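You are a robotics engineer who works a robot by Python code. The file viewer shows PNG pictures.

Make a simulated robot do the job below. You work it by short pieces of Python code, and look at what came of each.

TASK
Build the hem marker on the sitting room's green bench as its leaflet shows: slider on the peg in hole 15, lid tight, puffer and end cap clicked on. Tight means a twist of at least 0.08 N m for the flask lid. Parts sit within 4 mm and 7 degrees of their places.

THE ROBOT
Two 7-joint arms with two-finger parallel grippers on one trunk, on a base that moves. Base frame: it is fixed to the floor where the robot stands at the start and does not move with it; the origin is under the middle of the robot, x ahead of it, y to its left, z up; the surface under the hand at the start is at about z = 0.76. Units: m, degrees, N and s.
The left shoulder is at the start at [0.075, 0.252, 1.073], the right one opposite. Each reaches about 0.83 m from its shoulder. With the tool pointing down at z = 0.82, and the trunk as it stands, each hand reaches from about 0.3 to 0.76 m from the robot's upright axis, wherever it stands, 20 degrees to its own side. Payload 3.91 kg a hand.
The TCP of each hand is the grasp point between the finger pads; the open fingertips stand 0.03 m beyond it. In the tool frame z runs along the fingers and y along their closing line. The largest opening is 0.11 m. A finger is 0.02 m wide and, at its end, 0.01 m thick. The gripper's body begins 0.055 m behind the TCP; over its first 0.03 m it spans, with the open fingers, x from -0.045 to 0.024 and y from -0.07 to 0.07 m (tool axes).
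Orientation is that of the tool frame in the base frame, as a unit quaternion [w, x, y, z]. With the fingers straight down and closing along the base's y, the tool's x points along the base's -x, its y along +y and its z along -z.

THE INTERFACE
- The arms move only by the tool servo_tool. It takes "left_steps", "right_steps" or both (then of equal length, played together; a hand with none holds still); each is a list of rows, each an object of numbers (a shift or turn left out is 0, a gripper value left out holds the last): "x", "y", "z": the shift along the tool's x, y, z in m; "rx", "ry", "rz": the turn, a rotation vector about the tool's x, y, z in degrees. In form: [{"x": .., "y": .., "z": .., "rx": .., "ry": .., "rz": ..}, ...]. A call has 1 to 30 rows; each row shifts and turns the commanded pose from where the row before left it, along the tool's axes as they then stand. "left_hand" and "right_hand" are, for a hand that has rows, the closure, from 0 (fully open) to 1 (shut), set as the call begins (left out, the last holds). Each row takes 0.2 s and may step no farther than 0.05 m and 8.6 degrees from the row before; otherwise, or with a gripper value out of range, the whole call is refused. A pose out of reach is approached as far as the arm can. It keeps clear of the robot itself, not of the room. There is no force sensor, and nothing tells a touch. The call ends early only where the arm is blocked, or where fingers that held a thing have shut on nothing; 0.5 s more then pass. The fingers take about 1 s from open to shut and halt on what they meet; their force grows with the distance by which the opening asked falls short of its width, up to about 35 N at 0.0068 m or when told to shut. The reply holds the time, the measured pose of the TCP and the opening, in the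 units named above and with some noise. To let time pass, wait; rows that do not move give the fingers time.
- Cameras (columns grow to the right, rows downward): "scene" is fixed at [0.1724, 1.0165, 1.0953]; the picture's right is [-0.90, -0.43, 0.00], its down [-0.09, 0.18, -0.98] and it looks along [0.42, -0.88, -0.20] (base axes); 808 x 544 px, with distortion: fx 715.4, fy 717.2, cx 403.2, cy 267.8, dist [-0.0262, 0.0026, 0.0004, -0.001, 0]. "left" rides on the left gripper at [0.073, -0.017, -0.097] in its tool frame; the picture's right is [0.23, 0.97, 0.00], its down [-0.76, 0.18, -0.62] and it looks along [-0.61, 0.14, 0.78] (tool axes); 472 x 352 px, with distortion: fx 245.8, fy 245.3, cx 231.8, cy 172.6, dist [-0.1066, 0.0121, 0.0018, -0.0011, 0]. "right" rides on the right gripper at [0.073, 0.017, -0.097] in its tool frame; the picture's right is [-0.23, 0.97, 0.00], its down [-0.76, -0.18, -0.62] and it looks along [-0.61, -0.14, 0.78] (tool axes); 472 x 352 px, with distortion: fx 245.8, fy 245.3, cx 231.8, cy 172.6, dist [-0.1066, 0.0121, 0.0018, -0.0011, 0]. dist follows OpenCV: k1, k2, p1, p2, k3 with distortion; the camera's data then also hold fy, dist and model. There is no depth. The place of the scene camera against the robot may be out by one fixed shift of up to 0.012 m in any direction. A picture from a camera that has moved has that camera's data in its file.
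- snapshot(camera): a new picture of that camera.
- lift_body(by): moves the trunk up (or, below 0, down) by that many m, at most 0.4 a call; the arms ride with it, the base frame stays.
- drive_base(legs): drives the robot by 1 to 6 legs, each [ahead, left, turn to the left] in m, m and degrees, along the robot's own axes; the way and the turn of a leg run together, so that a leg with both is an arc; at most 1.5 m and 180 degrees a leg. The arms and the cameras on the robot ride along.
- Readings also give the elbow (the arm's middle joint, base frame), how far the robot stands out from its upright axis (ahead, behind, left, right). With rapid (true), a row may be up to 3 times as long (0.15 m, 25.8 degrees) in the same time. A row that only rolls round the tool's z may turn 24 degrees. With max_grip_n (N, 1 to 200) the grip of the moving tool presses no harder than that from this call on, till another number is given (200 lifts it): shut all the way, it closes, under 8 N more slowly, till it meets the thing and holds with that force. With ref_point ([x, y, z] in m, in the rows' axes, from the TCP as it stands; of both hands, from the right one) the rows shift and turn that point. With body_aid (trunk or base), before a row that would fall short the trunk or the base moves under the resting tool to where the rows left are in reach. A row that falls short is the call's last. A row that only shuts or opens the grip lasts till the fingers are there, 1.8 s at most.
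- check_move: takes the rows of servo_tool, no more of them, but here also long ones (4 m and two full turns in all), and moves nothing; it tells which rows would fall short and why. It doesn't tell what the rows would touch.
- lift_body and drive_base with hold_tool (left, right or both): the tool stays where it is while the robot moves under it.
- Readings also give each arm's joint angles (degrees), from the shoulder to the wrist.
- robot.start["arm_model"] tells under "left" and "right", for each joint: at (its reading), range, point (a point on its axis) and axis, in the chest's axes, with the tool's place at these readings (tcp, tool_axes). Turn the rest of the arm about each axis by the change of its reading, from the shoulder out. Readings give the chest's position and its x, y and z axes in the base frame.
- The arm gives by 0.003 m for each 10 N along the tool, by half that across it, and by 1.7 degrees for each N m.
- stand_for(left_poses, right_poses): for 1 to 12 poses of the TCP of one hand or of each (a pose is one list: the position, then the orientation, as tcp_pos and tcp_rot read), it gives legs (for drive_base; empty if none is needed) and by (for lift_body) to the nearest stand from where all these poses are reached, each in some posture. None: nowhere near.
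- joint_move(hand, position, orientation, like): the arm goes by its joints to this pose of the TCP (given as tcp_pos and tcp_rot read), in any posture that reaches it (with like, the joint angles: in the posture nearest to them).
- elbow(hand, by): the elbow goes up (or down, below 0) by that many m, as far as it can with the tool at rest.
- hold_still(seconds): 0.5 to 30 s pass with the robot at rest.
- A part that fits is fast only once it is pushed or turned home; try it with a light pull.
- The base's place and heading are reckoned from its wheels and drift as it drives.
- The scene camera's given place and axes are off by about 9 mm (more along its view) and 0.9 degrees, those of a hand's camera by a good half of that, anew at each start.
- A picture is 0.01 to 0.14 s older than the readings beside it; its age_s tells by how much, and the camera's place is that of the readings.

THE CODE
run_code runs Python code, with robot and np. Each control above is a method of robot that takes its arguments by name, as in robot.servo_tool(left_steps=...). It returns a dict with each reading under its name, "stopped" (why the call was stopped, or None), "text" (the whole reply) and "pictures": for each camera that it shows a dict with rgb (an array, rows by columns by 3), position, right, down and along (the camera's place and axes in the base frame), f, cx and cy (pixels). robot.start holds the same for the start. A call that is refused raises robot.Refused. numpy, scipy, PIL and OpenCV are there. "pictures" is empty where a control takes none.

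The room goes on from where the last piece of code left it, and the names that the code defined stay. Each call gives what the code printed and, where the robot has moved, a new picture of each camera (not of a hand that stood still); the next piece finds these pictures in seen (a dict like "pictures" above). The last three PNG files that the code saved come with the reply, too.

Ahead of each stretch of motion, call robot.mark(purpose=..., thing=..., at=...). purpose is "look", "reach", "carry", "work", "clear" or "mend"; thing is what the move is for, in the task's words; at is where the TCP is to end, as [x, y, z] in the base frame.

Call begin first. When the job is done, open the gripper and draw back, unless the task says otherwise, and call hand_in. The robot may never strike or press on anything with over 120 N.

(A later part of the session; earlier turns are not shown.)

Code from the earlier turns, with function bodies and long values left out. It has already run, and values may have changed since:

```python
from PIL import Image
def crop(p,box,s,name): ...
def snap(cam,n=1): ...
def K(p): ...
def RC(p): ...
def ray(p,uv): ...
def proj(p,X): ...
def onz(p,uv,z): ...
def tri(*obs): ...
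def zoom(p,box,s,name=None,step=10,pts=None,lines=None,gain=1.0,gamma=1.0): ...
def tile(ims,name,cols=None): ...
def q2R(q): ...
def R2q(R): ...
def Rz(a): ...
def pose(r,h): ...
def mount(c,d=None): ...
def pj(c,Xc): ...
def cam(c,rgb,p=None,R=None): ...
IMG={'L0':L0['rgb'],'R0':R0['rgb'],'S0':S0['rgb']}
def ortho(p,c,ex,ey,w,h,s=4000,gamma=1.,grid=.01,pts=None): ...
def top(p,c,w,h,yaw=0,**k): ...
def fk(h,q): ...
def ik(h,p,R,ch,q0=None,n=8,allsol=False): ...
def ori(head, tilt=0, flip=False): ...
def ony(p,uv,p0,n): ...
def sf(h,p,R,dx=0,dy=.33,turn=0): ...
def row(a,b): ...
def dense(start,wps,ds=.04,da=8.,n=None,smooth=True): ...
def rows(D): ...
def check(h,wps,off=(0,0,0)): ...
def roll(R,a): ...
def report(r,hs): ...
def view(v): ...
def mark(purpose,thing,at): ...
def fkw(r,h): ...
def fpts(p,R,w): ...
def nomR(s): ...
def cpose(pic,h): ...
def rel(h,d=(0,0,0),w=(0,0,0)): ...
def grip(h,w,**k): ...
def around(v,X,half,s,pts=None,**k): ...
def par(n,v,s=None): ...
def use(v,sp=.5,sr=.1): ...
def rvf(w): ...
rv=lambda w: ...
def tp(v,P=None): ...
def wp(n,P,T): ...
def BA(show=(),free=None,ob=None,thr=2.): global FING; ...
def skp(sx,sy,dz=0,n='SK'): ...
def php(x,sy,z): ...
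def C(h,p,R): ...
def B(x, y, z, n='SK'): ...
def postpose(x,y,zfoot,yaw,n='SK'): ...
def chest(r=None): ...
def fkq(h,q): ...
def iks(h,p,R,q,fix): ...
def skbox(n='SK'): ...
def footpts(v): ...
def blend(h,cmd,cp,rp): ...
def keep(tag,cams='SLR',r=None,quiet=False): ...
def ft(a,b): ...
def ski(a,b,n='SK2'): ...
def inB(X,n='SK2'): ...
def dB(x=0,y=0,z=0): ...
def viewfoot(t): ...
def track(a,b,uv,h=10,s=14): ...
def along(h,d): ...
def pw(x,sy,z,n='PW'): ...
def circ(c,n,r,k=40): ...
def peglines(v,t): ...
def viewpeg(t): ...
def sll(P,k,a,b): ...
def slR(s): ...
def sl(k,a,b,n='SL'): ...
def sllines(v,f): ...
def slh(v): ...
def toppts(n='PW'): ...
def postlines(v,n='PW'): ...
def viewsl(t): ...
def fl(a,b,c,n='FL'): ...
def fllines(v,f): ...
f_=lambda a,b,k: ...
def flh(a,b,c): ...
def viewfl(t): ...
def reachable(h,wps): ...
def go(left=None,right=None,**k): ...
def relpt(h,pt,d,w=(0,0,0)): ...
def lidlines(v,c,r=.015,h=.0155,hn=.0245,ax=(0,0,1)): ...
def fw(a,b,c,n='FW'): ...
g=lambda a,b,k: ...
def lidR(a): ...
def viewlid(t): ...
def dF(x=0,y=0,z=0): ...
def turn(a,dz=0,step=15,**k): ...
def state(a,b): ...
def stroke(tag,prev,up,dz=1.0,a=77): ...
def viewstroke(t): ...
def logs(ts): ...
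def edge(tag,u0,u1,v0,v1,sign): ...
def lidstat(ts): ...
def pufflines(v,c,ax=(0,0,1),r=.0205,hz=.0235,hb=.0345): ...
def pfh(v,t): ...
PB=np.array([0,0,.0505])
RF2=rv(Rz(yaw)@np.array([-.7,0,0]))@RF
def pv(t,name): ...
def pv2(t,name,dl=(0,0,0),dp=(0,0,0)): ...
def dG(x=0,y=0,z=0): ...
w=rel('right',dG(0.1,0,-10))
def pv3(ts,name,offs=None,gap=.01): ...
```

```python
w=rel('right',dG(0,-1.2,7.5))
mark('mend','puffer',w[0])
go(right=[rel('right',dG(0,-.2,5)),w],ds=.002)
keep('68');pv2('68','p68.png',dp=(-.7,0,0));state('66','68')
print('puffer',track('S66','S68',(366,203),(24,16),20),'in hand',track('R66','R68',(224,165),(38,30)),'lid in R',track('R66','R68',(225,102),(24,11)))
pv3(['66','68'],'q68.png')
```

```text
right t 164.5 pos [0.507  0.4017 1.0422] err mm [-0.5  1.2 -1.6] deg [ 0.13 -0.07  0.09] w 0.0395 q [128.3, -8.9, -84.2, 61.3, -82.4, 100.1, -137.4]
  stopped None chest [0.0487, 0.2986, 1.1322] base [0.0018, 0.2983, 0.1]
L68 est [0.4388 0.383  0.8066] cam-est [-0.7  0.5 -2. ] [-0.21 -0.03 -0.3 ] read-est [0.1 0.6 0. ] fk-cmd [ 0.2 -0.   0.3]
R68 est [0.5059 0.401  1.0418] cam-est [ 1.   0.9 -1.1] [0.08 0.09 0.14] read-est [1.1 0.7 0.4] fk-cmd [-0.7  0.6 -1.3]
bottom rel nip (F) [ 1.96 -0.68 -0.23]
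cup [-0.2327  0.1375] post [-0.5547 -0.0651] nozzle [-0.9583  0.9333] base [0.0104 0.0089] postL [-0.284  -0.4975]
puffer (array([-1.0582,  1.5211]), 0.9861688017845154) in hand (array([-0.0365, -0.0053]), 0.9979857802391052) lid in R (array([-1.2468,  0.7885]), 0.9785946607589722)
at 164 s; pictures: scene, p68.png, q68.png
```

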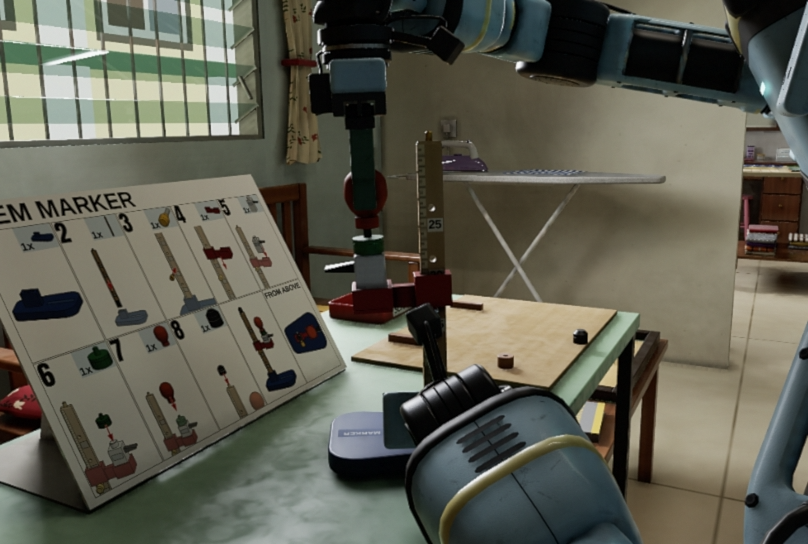

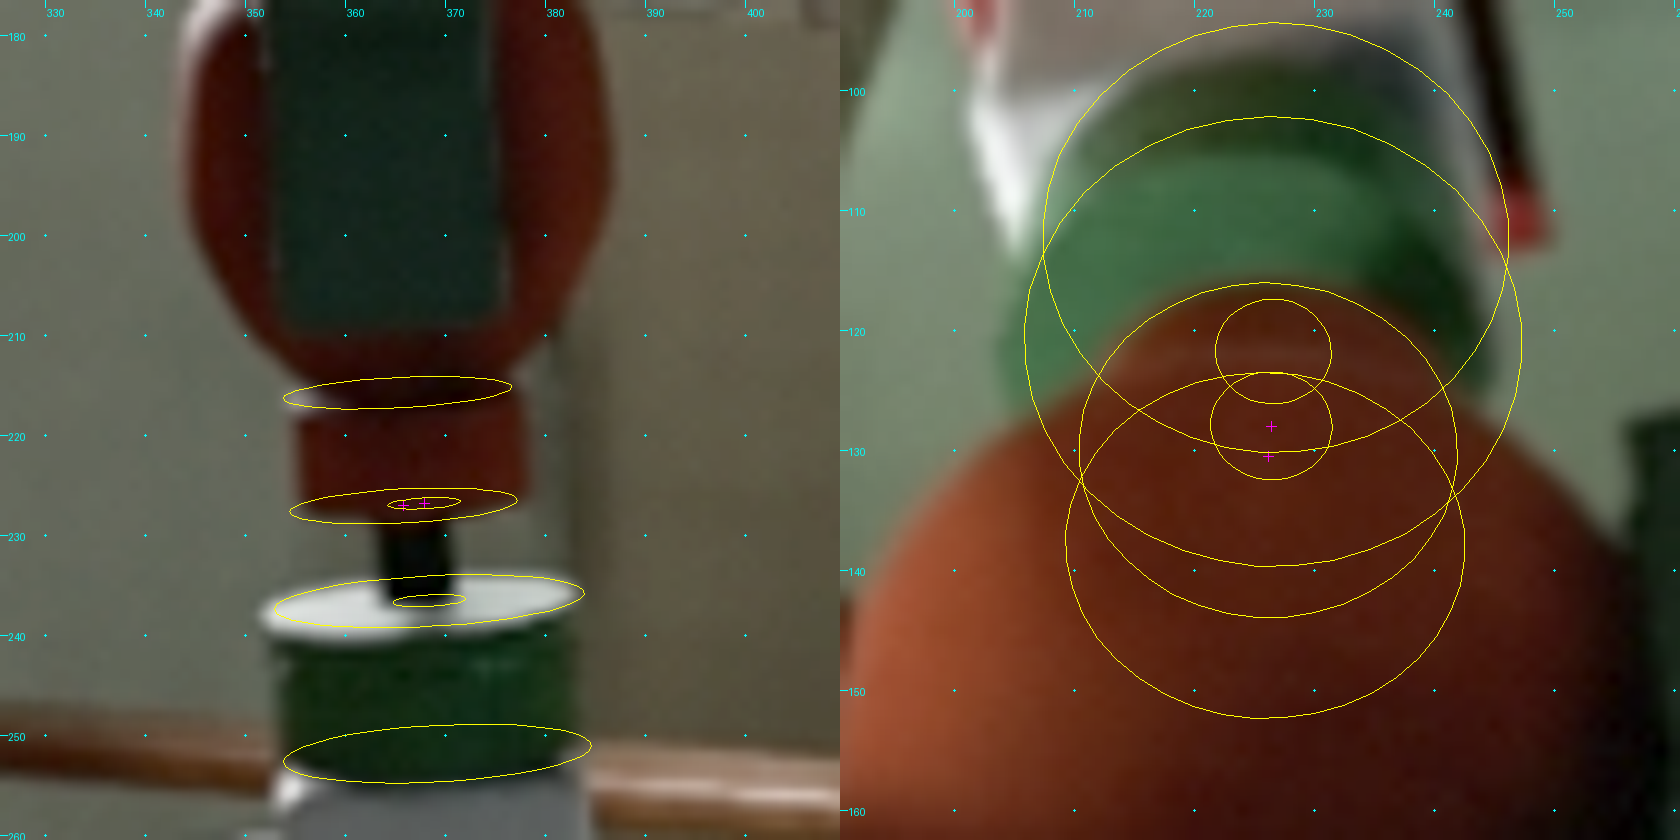

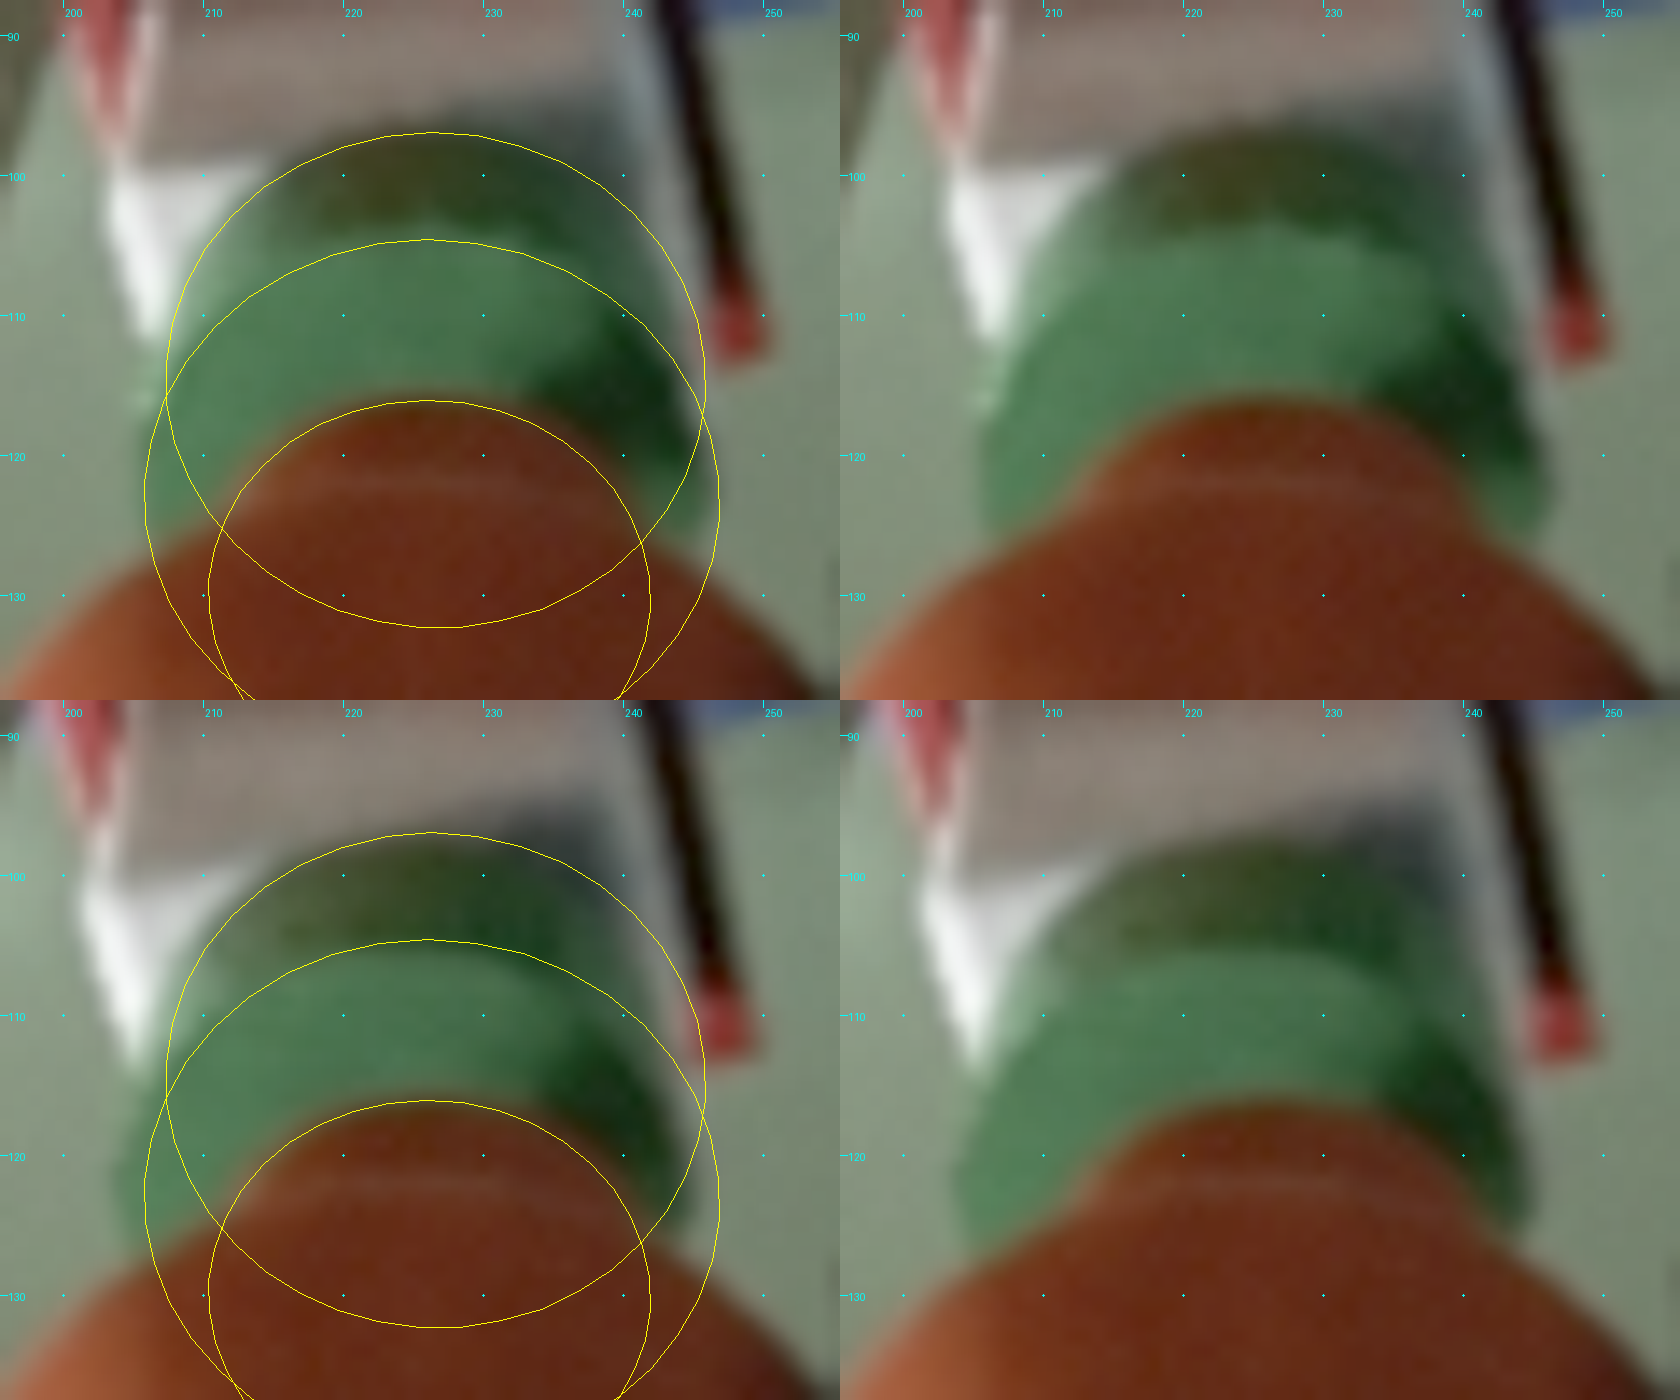

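```python
w=rel('right',dG(-.6,-.8,2.5))
mark('mend','puffer',w[0])
go(right=[w],ds=.0015)
def rep(t,ref='66'):
    keep(t);pv2(t,'p%s.png'%t,dp=(-.7,0,0));state(ref,t)
    print('puffer',track('S'+ref,'S'+t,(366,203),(24,16),20),'lid',track('S'+ref,'S'+t,(369,250),(20,9),10),'in hand',track('R'+ref,'R'+t,(224,165),(38,30)),'lid in R',track('R'+ref,'R'+t,(225,102),(24,11)))
rep('69');pv3(['66','69'],'q69.png')
```

```text
right t 165.3 pos [0.5053 0.4    1.0435] err mm [-2.1  0.4 -2.8] deg [ 0.16 -0.18  0.09] w 0.0395 q [128.5, -8.6, -84.1, 61.6, -82.3, 100.3, -137.3]
  stopped None chest [0.0488, 0.2987, 1.1323] base [0.0019, 0.2984, 0.1]
L69 est [0.4388 0.383  0.8066] cam-est [-0.7  0.5 -2. ] [-0.21 -0.03 -0.3 ] read-est [0.1 0.6 0. ] fk-cmd [0.3 0.1 0.5]
R69 est [0.5058 0.4001 1.0443] cam-est [-0.  -0.1 -0.9] [0.11 0.03 0.15] read-est [-0.5 -0.1 -0.8] fk-cmd [-0.4 -0.3 -1.5]
bottom rel nip (F) [ 0.32 -1.6   1.9 ]
cup [ 0.0022 -0.1287] post [-0.0835 -0.113 ] nozzle [-0.2124 -0.0748] base [0.0109 0.0064] postL [-0.0687 -0.3555]
puffer (array([-0.2303, -0.7093]), 0.9873543977737427) lid (array([0.0041, 0.0057]), 0.9917795062065125) in hand (array([ 0.0517, -0.0089]), 0.9971693754196167) lid in R (array([ 0.0376, -0.4305]), 0.9910686016082764)
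at 165 s; pictures: scene, p69.png, q69.png
```

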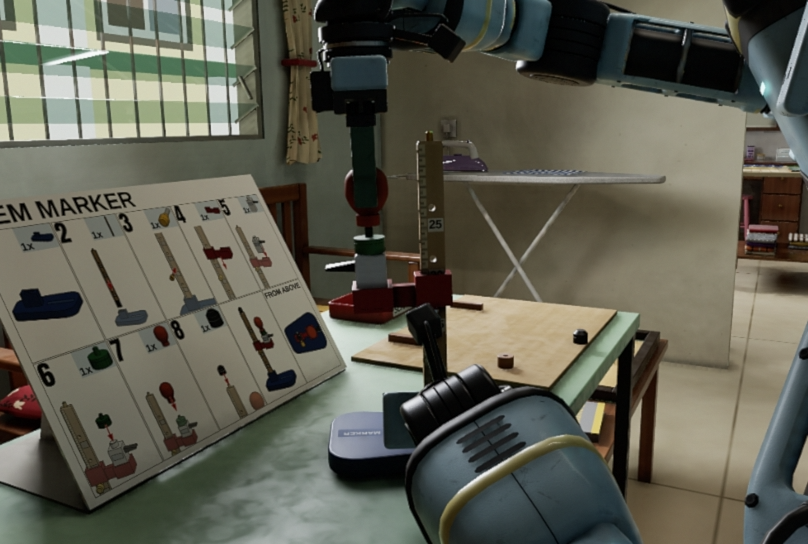

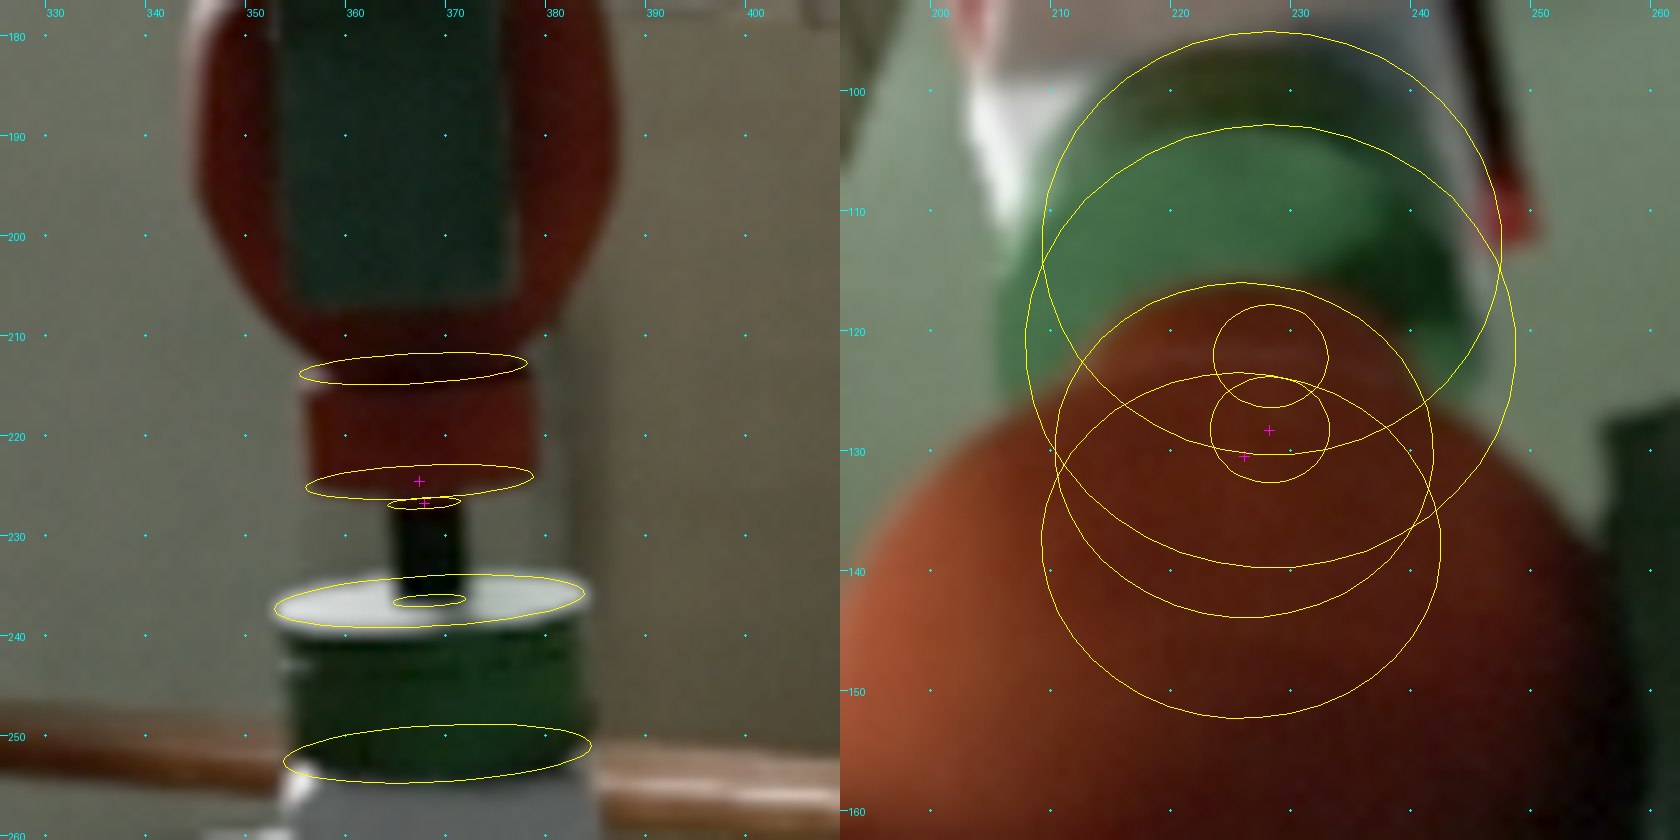

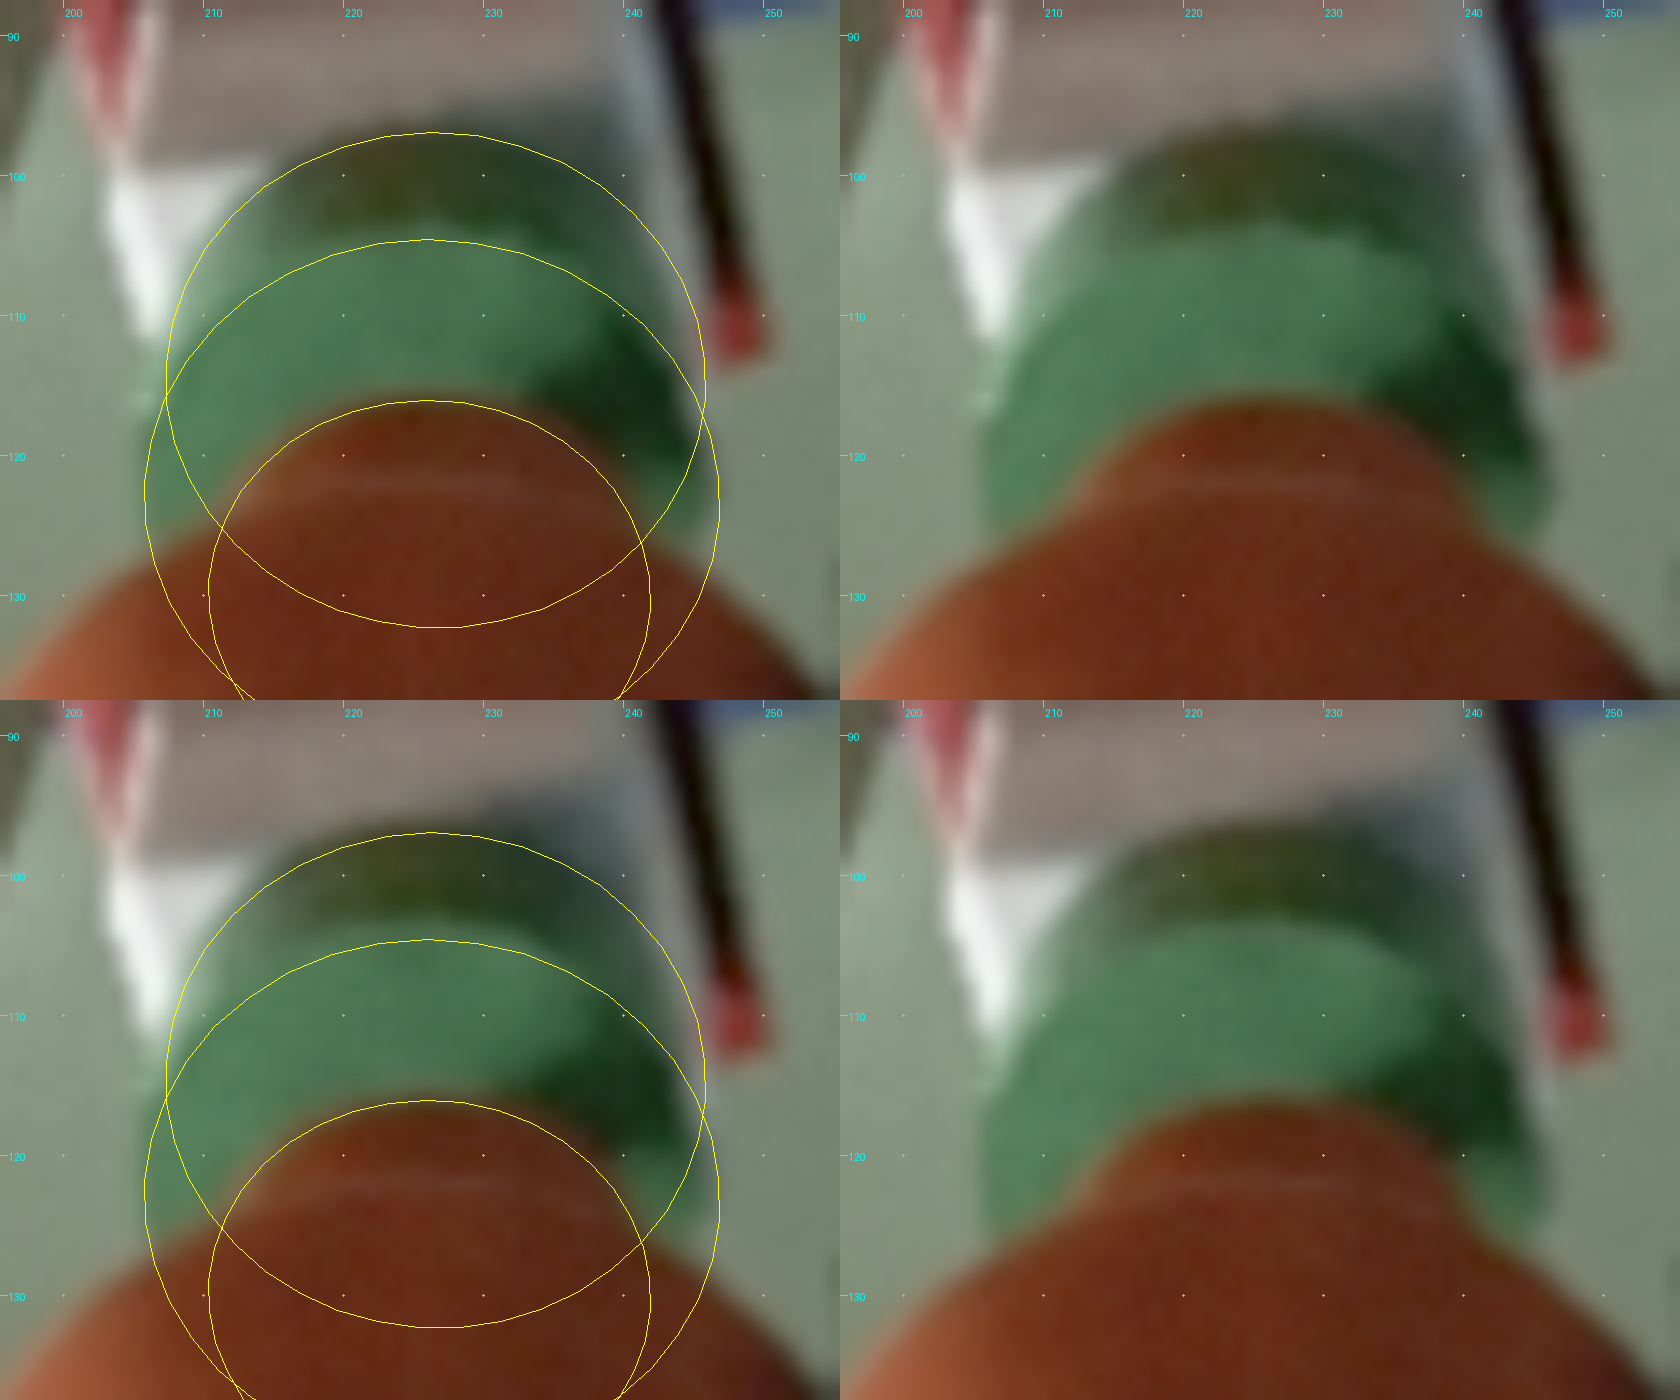

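```python
w=rel('right',dG(0,-.4,-4))
mark('work','puffer',w[0])
go(right=[w],ds=.0014)
rep('70');pv3(['69','70'],'q70.png',offs=[(0,0,-1.5),(0,0,2.5)])
```

```text
right t 166.0 pos [0.5061 0.3999 1.0407] err mm [-1.4  0.8 -1.6] deg [ 0.16 -0.18  0.09] w 0.0395 q [128.1, -8.6, -84.3, 61.8, -82.5, 100.0, -137.2]
  stopped None chest [0.0487, 0.2987, 1.1323] base [0.0019, 0.2983, 0.1]
L70 est [0.4388 0.383  0.8066] cam-est [-0.7  0.5 -2. ] [-0.22 -0.03 -0.3 ] read-est [0.1 0.6 0. ] fk-cmd [0.2 0.1 0.5]
R70 est [0.5059 0.3996 1.0403] cam-est [-0.6  1.  -0.8] [ 0.07 -0.    0.13] read-est [0.2 0.3 0.4] fk-cmd [-0.8  0.7 -1.7]
bottom rel nip (F) [ 0.6  -1.61 -1.66]
cup [-0.0275 -0.0896] post [-0.0963 -0.0923] nozzle [-0.0486 -0.0159] base [0.0075 0.0101] postL [-0.081 -0.28 ]
puffer (array([-0.2384,  3.1143]), 0.9864862561225891) lid (array([-0.0023,  0.0272]), 0.9958869218826294) in hand (array([ 0.0883, -0.0119]), 0.9944906234741211) lid in R (array([0.0968, 1.0367]), 0.9830376505851746)
at 166 s; pictures: scene, right, p70.png, q70.png
```

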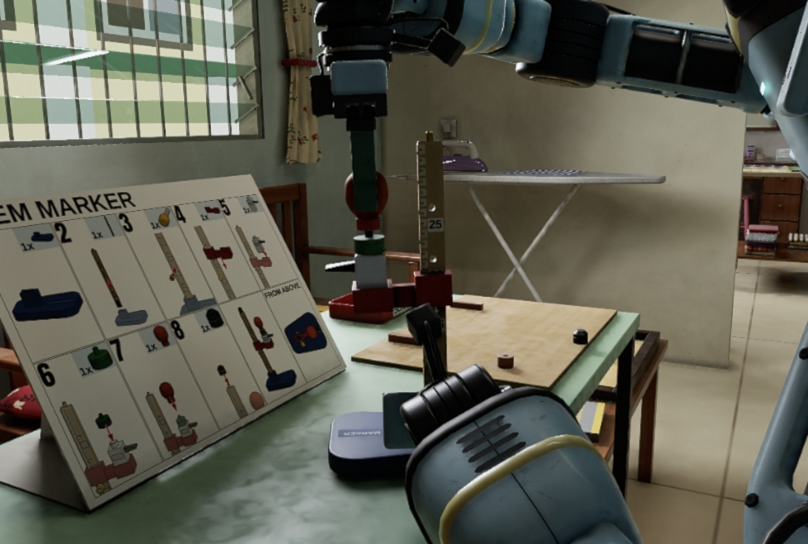

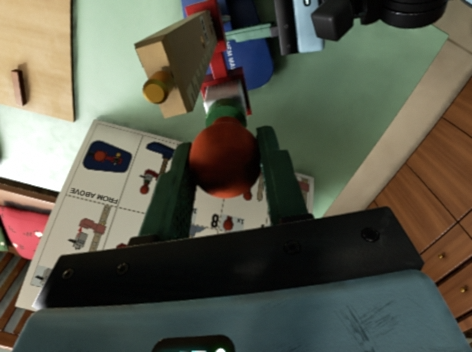

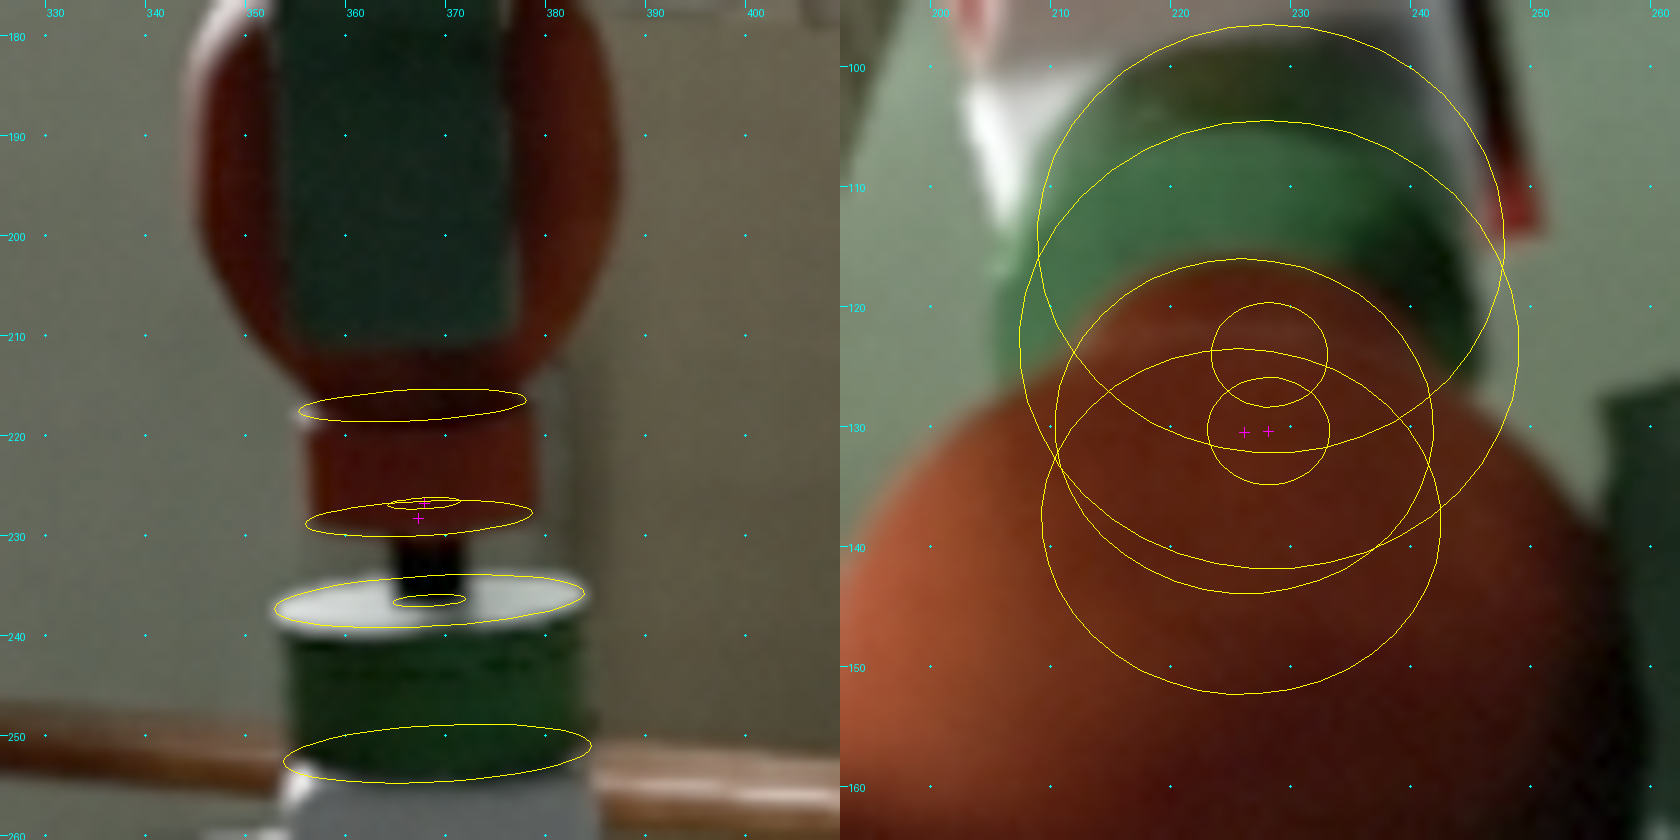

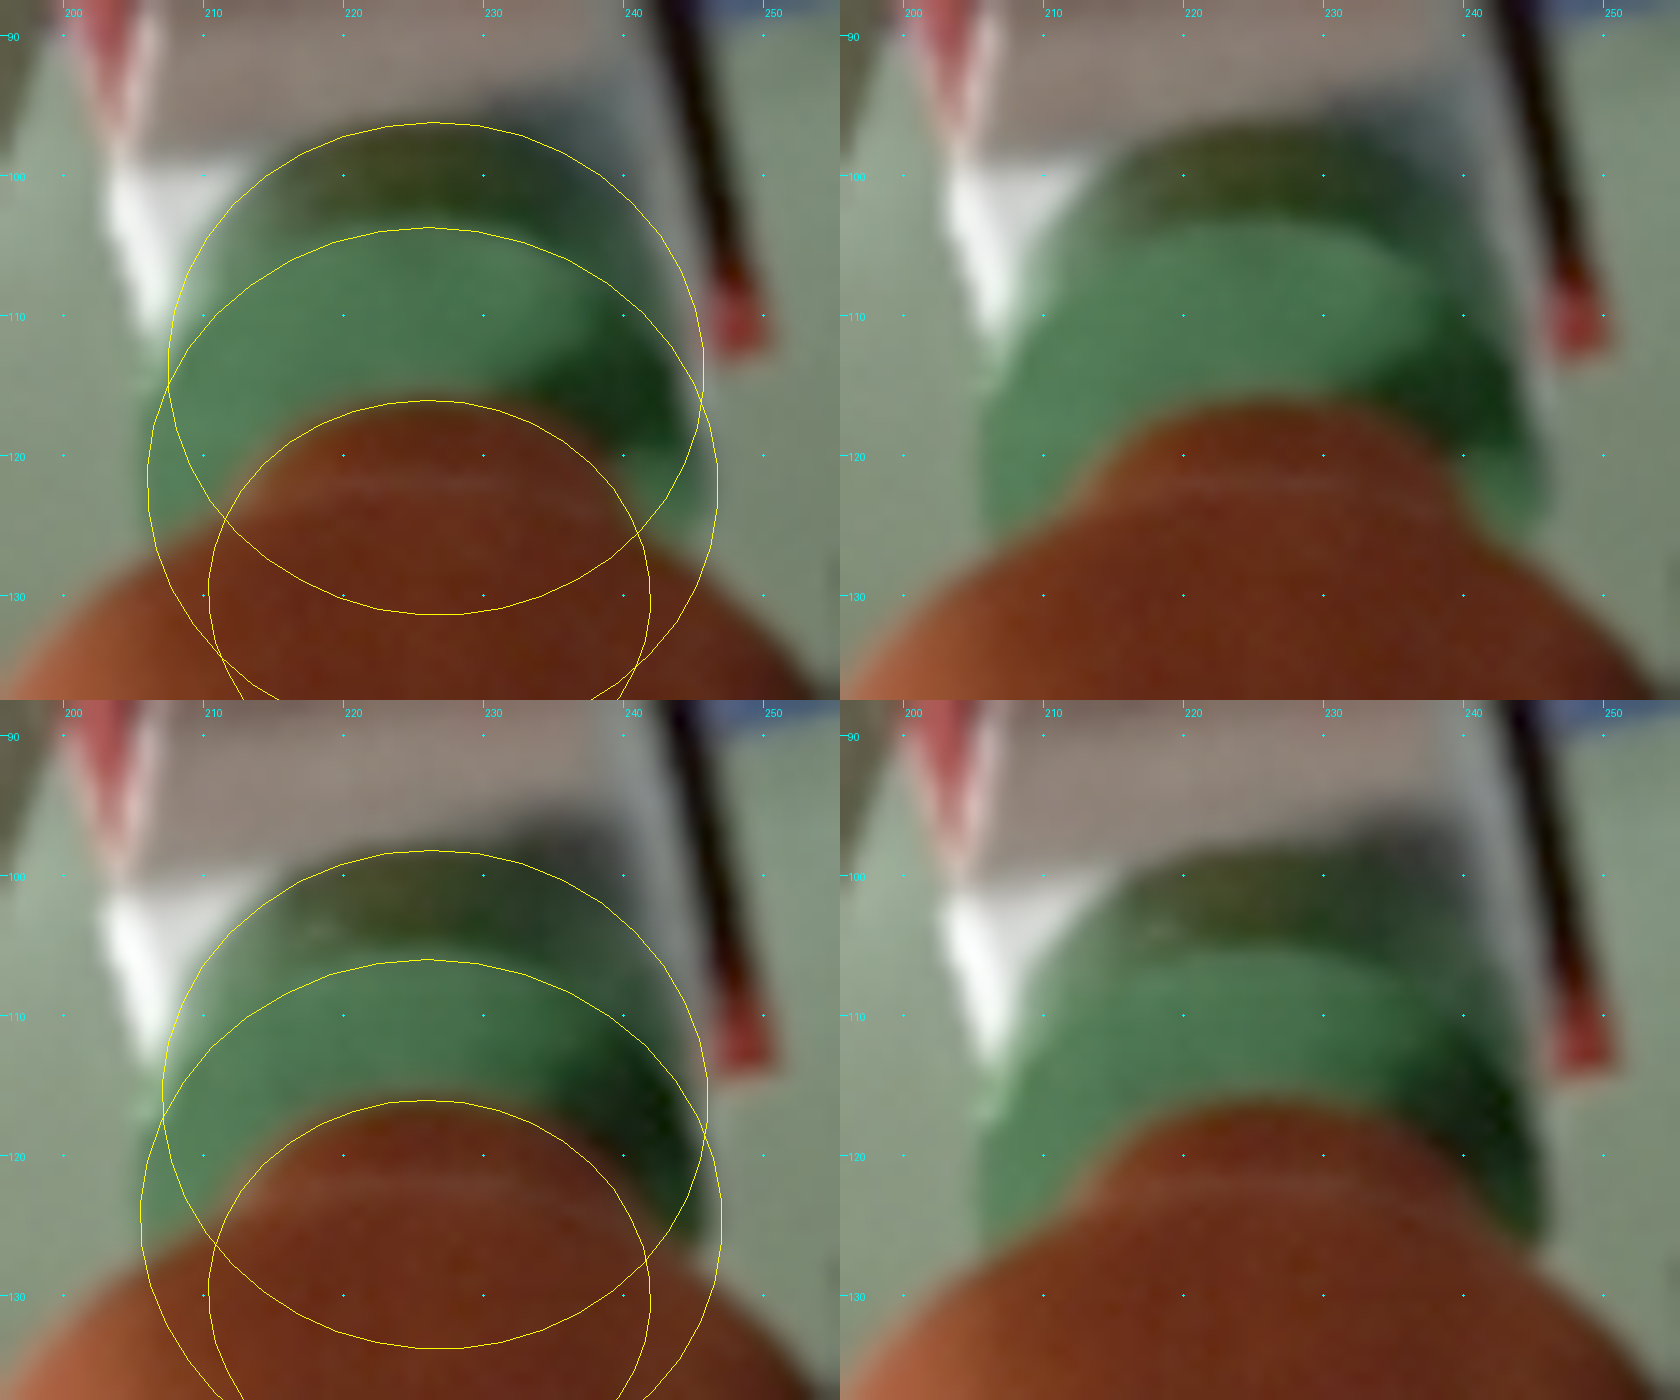

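```python
w=rel('right',dG(.3,-.4,-16.5))
mark('work','puffer',w[0])
go(right=[w],ds=.0022)
rep('71')
print('gap change',track('S70','S71',(366,206),(24,14),20)[0]-track('S70','S71',(369,252),(20,8),10)[0])
tile([zoom(view('S'+t),(325,185,445,320),6,gamma=.7) for t in ('70','71')],'q71.png')
```

```text
right t 167.9 pos [0.5061 0.4002 1.0307] err mm [-1.5  1.7  4.8] deg [ 0.27 -0.15  0.09] w 0.0395 q [127.2, -8.2, -84.8, 62.9, -83.2, 99.0, -136.7]
  stopped None chest [0.0482, 0.2986, 1.1324] base [0.0019, 0.2984, 0.1]
L71 est [0.4388 0.383  0.8066] cam-est [-0.7  0.4 -1.9] [-0.2  -0.03 -0.29] read-est [0.1 0.6 0. ] fk-cmd [-0.4 -0.1 -0.2]
R71 est [0.506  0.399  1.0239] cam-est [-0.8  2.1  5.7] [ 0.09 -0.25  0.12] read-est [0.1 1.2 6.8] fk-cmd [-1.5  1.2  5.6]
bottom rel nip (F) [  1.11  -1.38 -13.6 ]
cup [-0.7444  2.3538] post [-1.1534  0.1463] nozzle [-0.0076  2.0437] base [0.0106 0.0121] postL [-0.7204  0.3311]
puffer (array([ 0.4823, 13.1177]), 0.9784997701644897) lid (array([-0.1455,  1.936 ]), 0.9331507086753845) in hand (array([0.048, 0.075]), 0.985254168510437) lid in R (array([0.2603, 5.7067]), 0.8947708010673523)
gap change [0.9119 8.4807]
at 168 s; pictures: scene, right, p71.png, q71.png
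```

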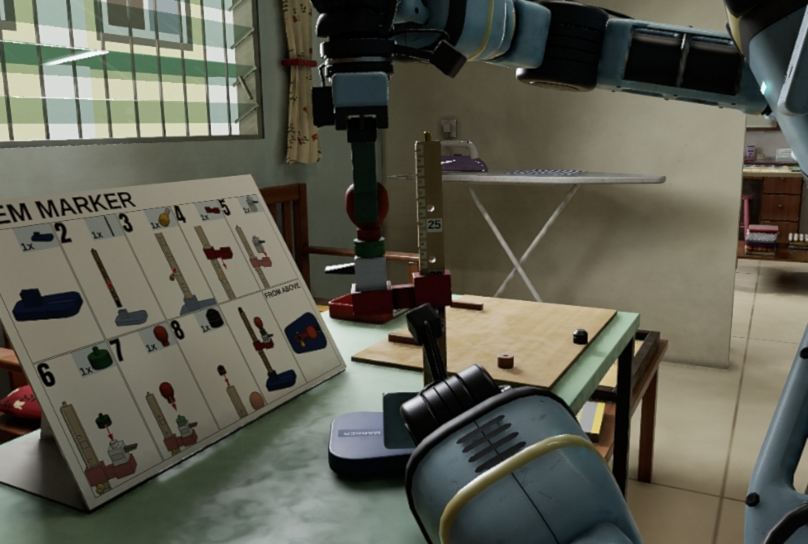

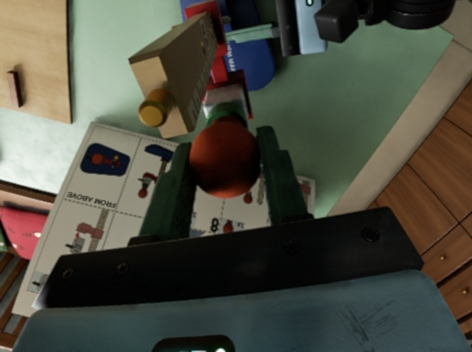

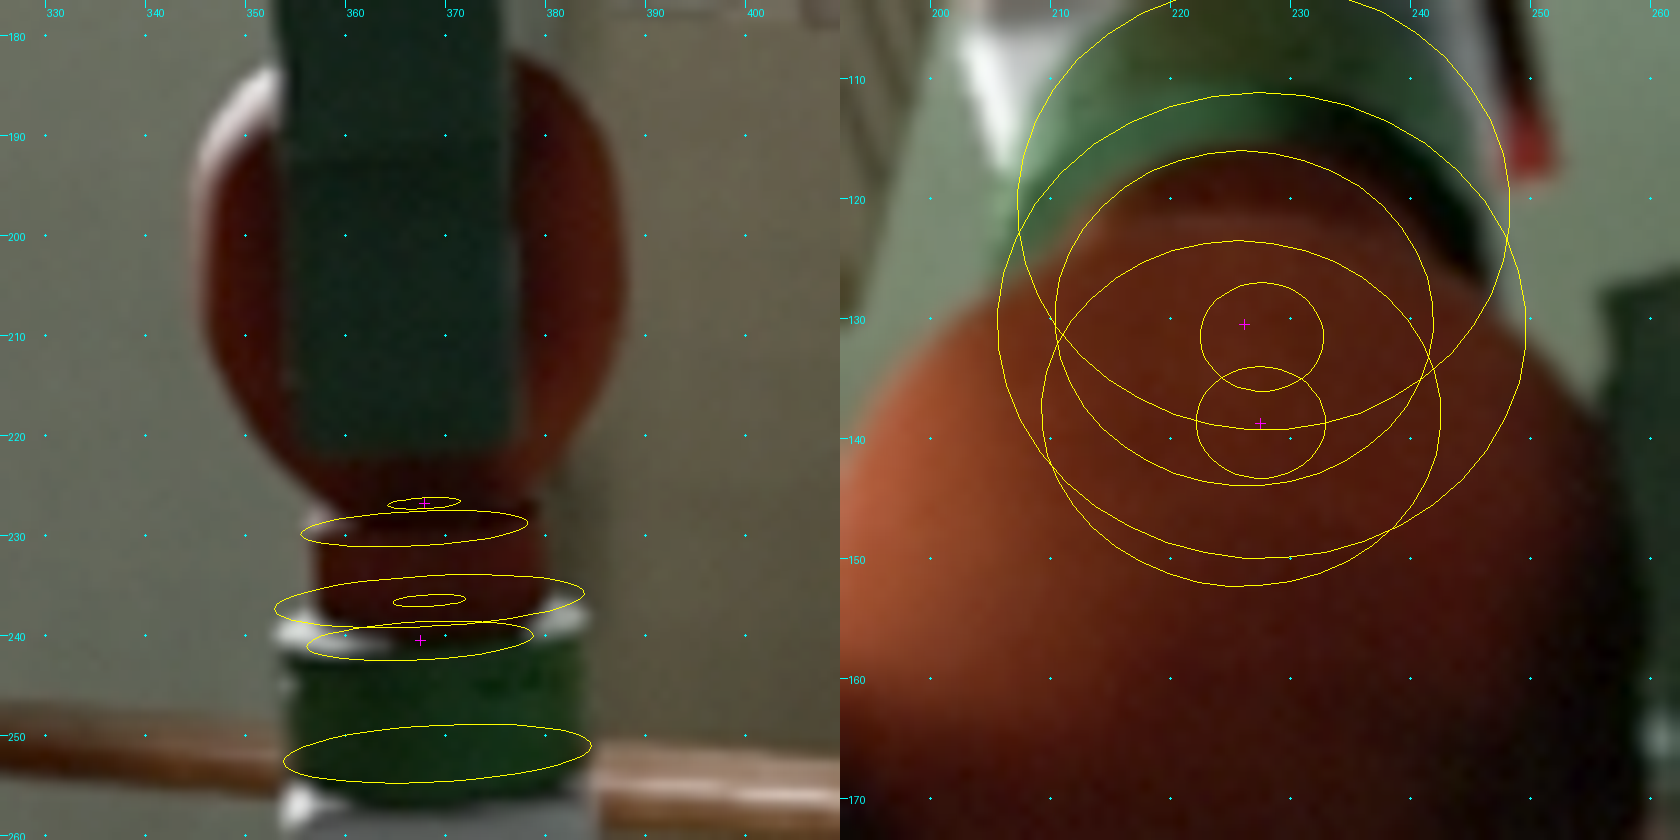

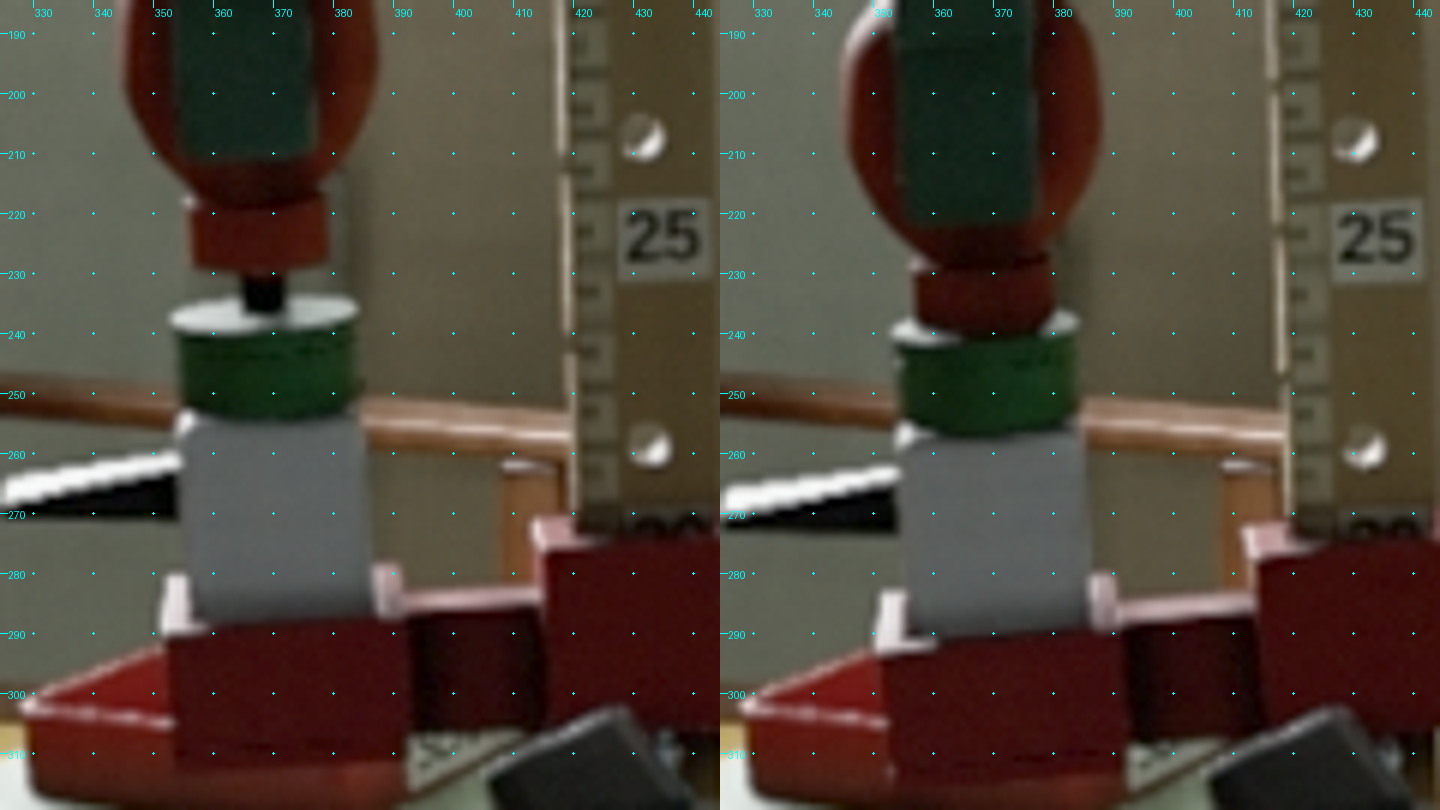

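```python
w=rel('right',dG(0,0,13))
mark('work','puffer',w[0])
go(right=[w],ds=.003)
rep('72')
print('gap change',track('S71','S72',(366,216),(24,12),20)[0],track('S71','S72',(369,256),(20,8),10)[0], track('R71','R72',(225,108),(24,9)))
tile([zoom(view('S'+t),(325,185,445,320),6,gamma=.7) for t in ('71','72')],'q72.png')
```

```text
right t 169.3 pos [0.5061 0.399  1.0368] err mm [-1.8  0.2 -2. ] deg [ 0.13 -0.07  0.09] w 0.0395 q [127.7, -8.4, -84.4, 62.3, -82.7, 99.7, -137.0]
  stopped None chest [0.0488, 0.2987, 1.1323] base [0.0018, 0.2983, 0.1]
L72 est [0.4388 0.383  0.8066] cam-est [-0.7  0.5 -2. ] [-0.22 -0.03 -0.29] read-est [0.1 0.6 0. ] fk-cmd [0.3 0.1 0.4]
R72 est [0.5063 0.3993 1.0368] cam-est [-0.3  0.7 -2.1] [0.13 0.12 0.07] read-est [-0.2 -0.3 -0. ] fk-cmd [-1.7  0.8 -1.9]
bottom rel nip (F) [ 0.65 -2.2  -5.74]
cup [ 0.0944 -0.1605] post [0.1523 0.0345] nozzle [ 0.587  -3.9023] base [0.015  0.0097] postL [0.0755 0.089 ]
puffer (array([0.3132, 7.2123]), 0.9857346415519714) lid (array([-0.17 , -3.732]), 0.8925739526748657) in hand (array([0.0696, 0.0571]), 0.9904373288154602) lid in R (array([0.2997, 5.4571]), 0.8850879073143005)
gap change [-0.1695 -5.9389] [ 0.0184 -5.8665] (array([ 0.1777, -0.2336]), 0.9890024662017822)
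at 169 s; pictures: scene, right, p72.png, q72.png
```

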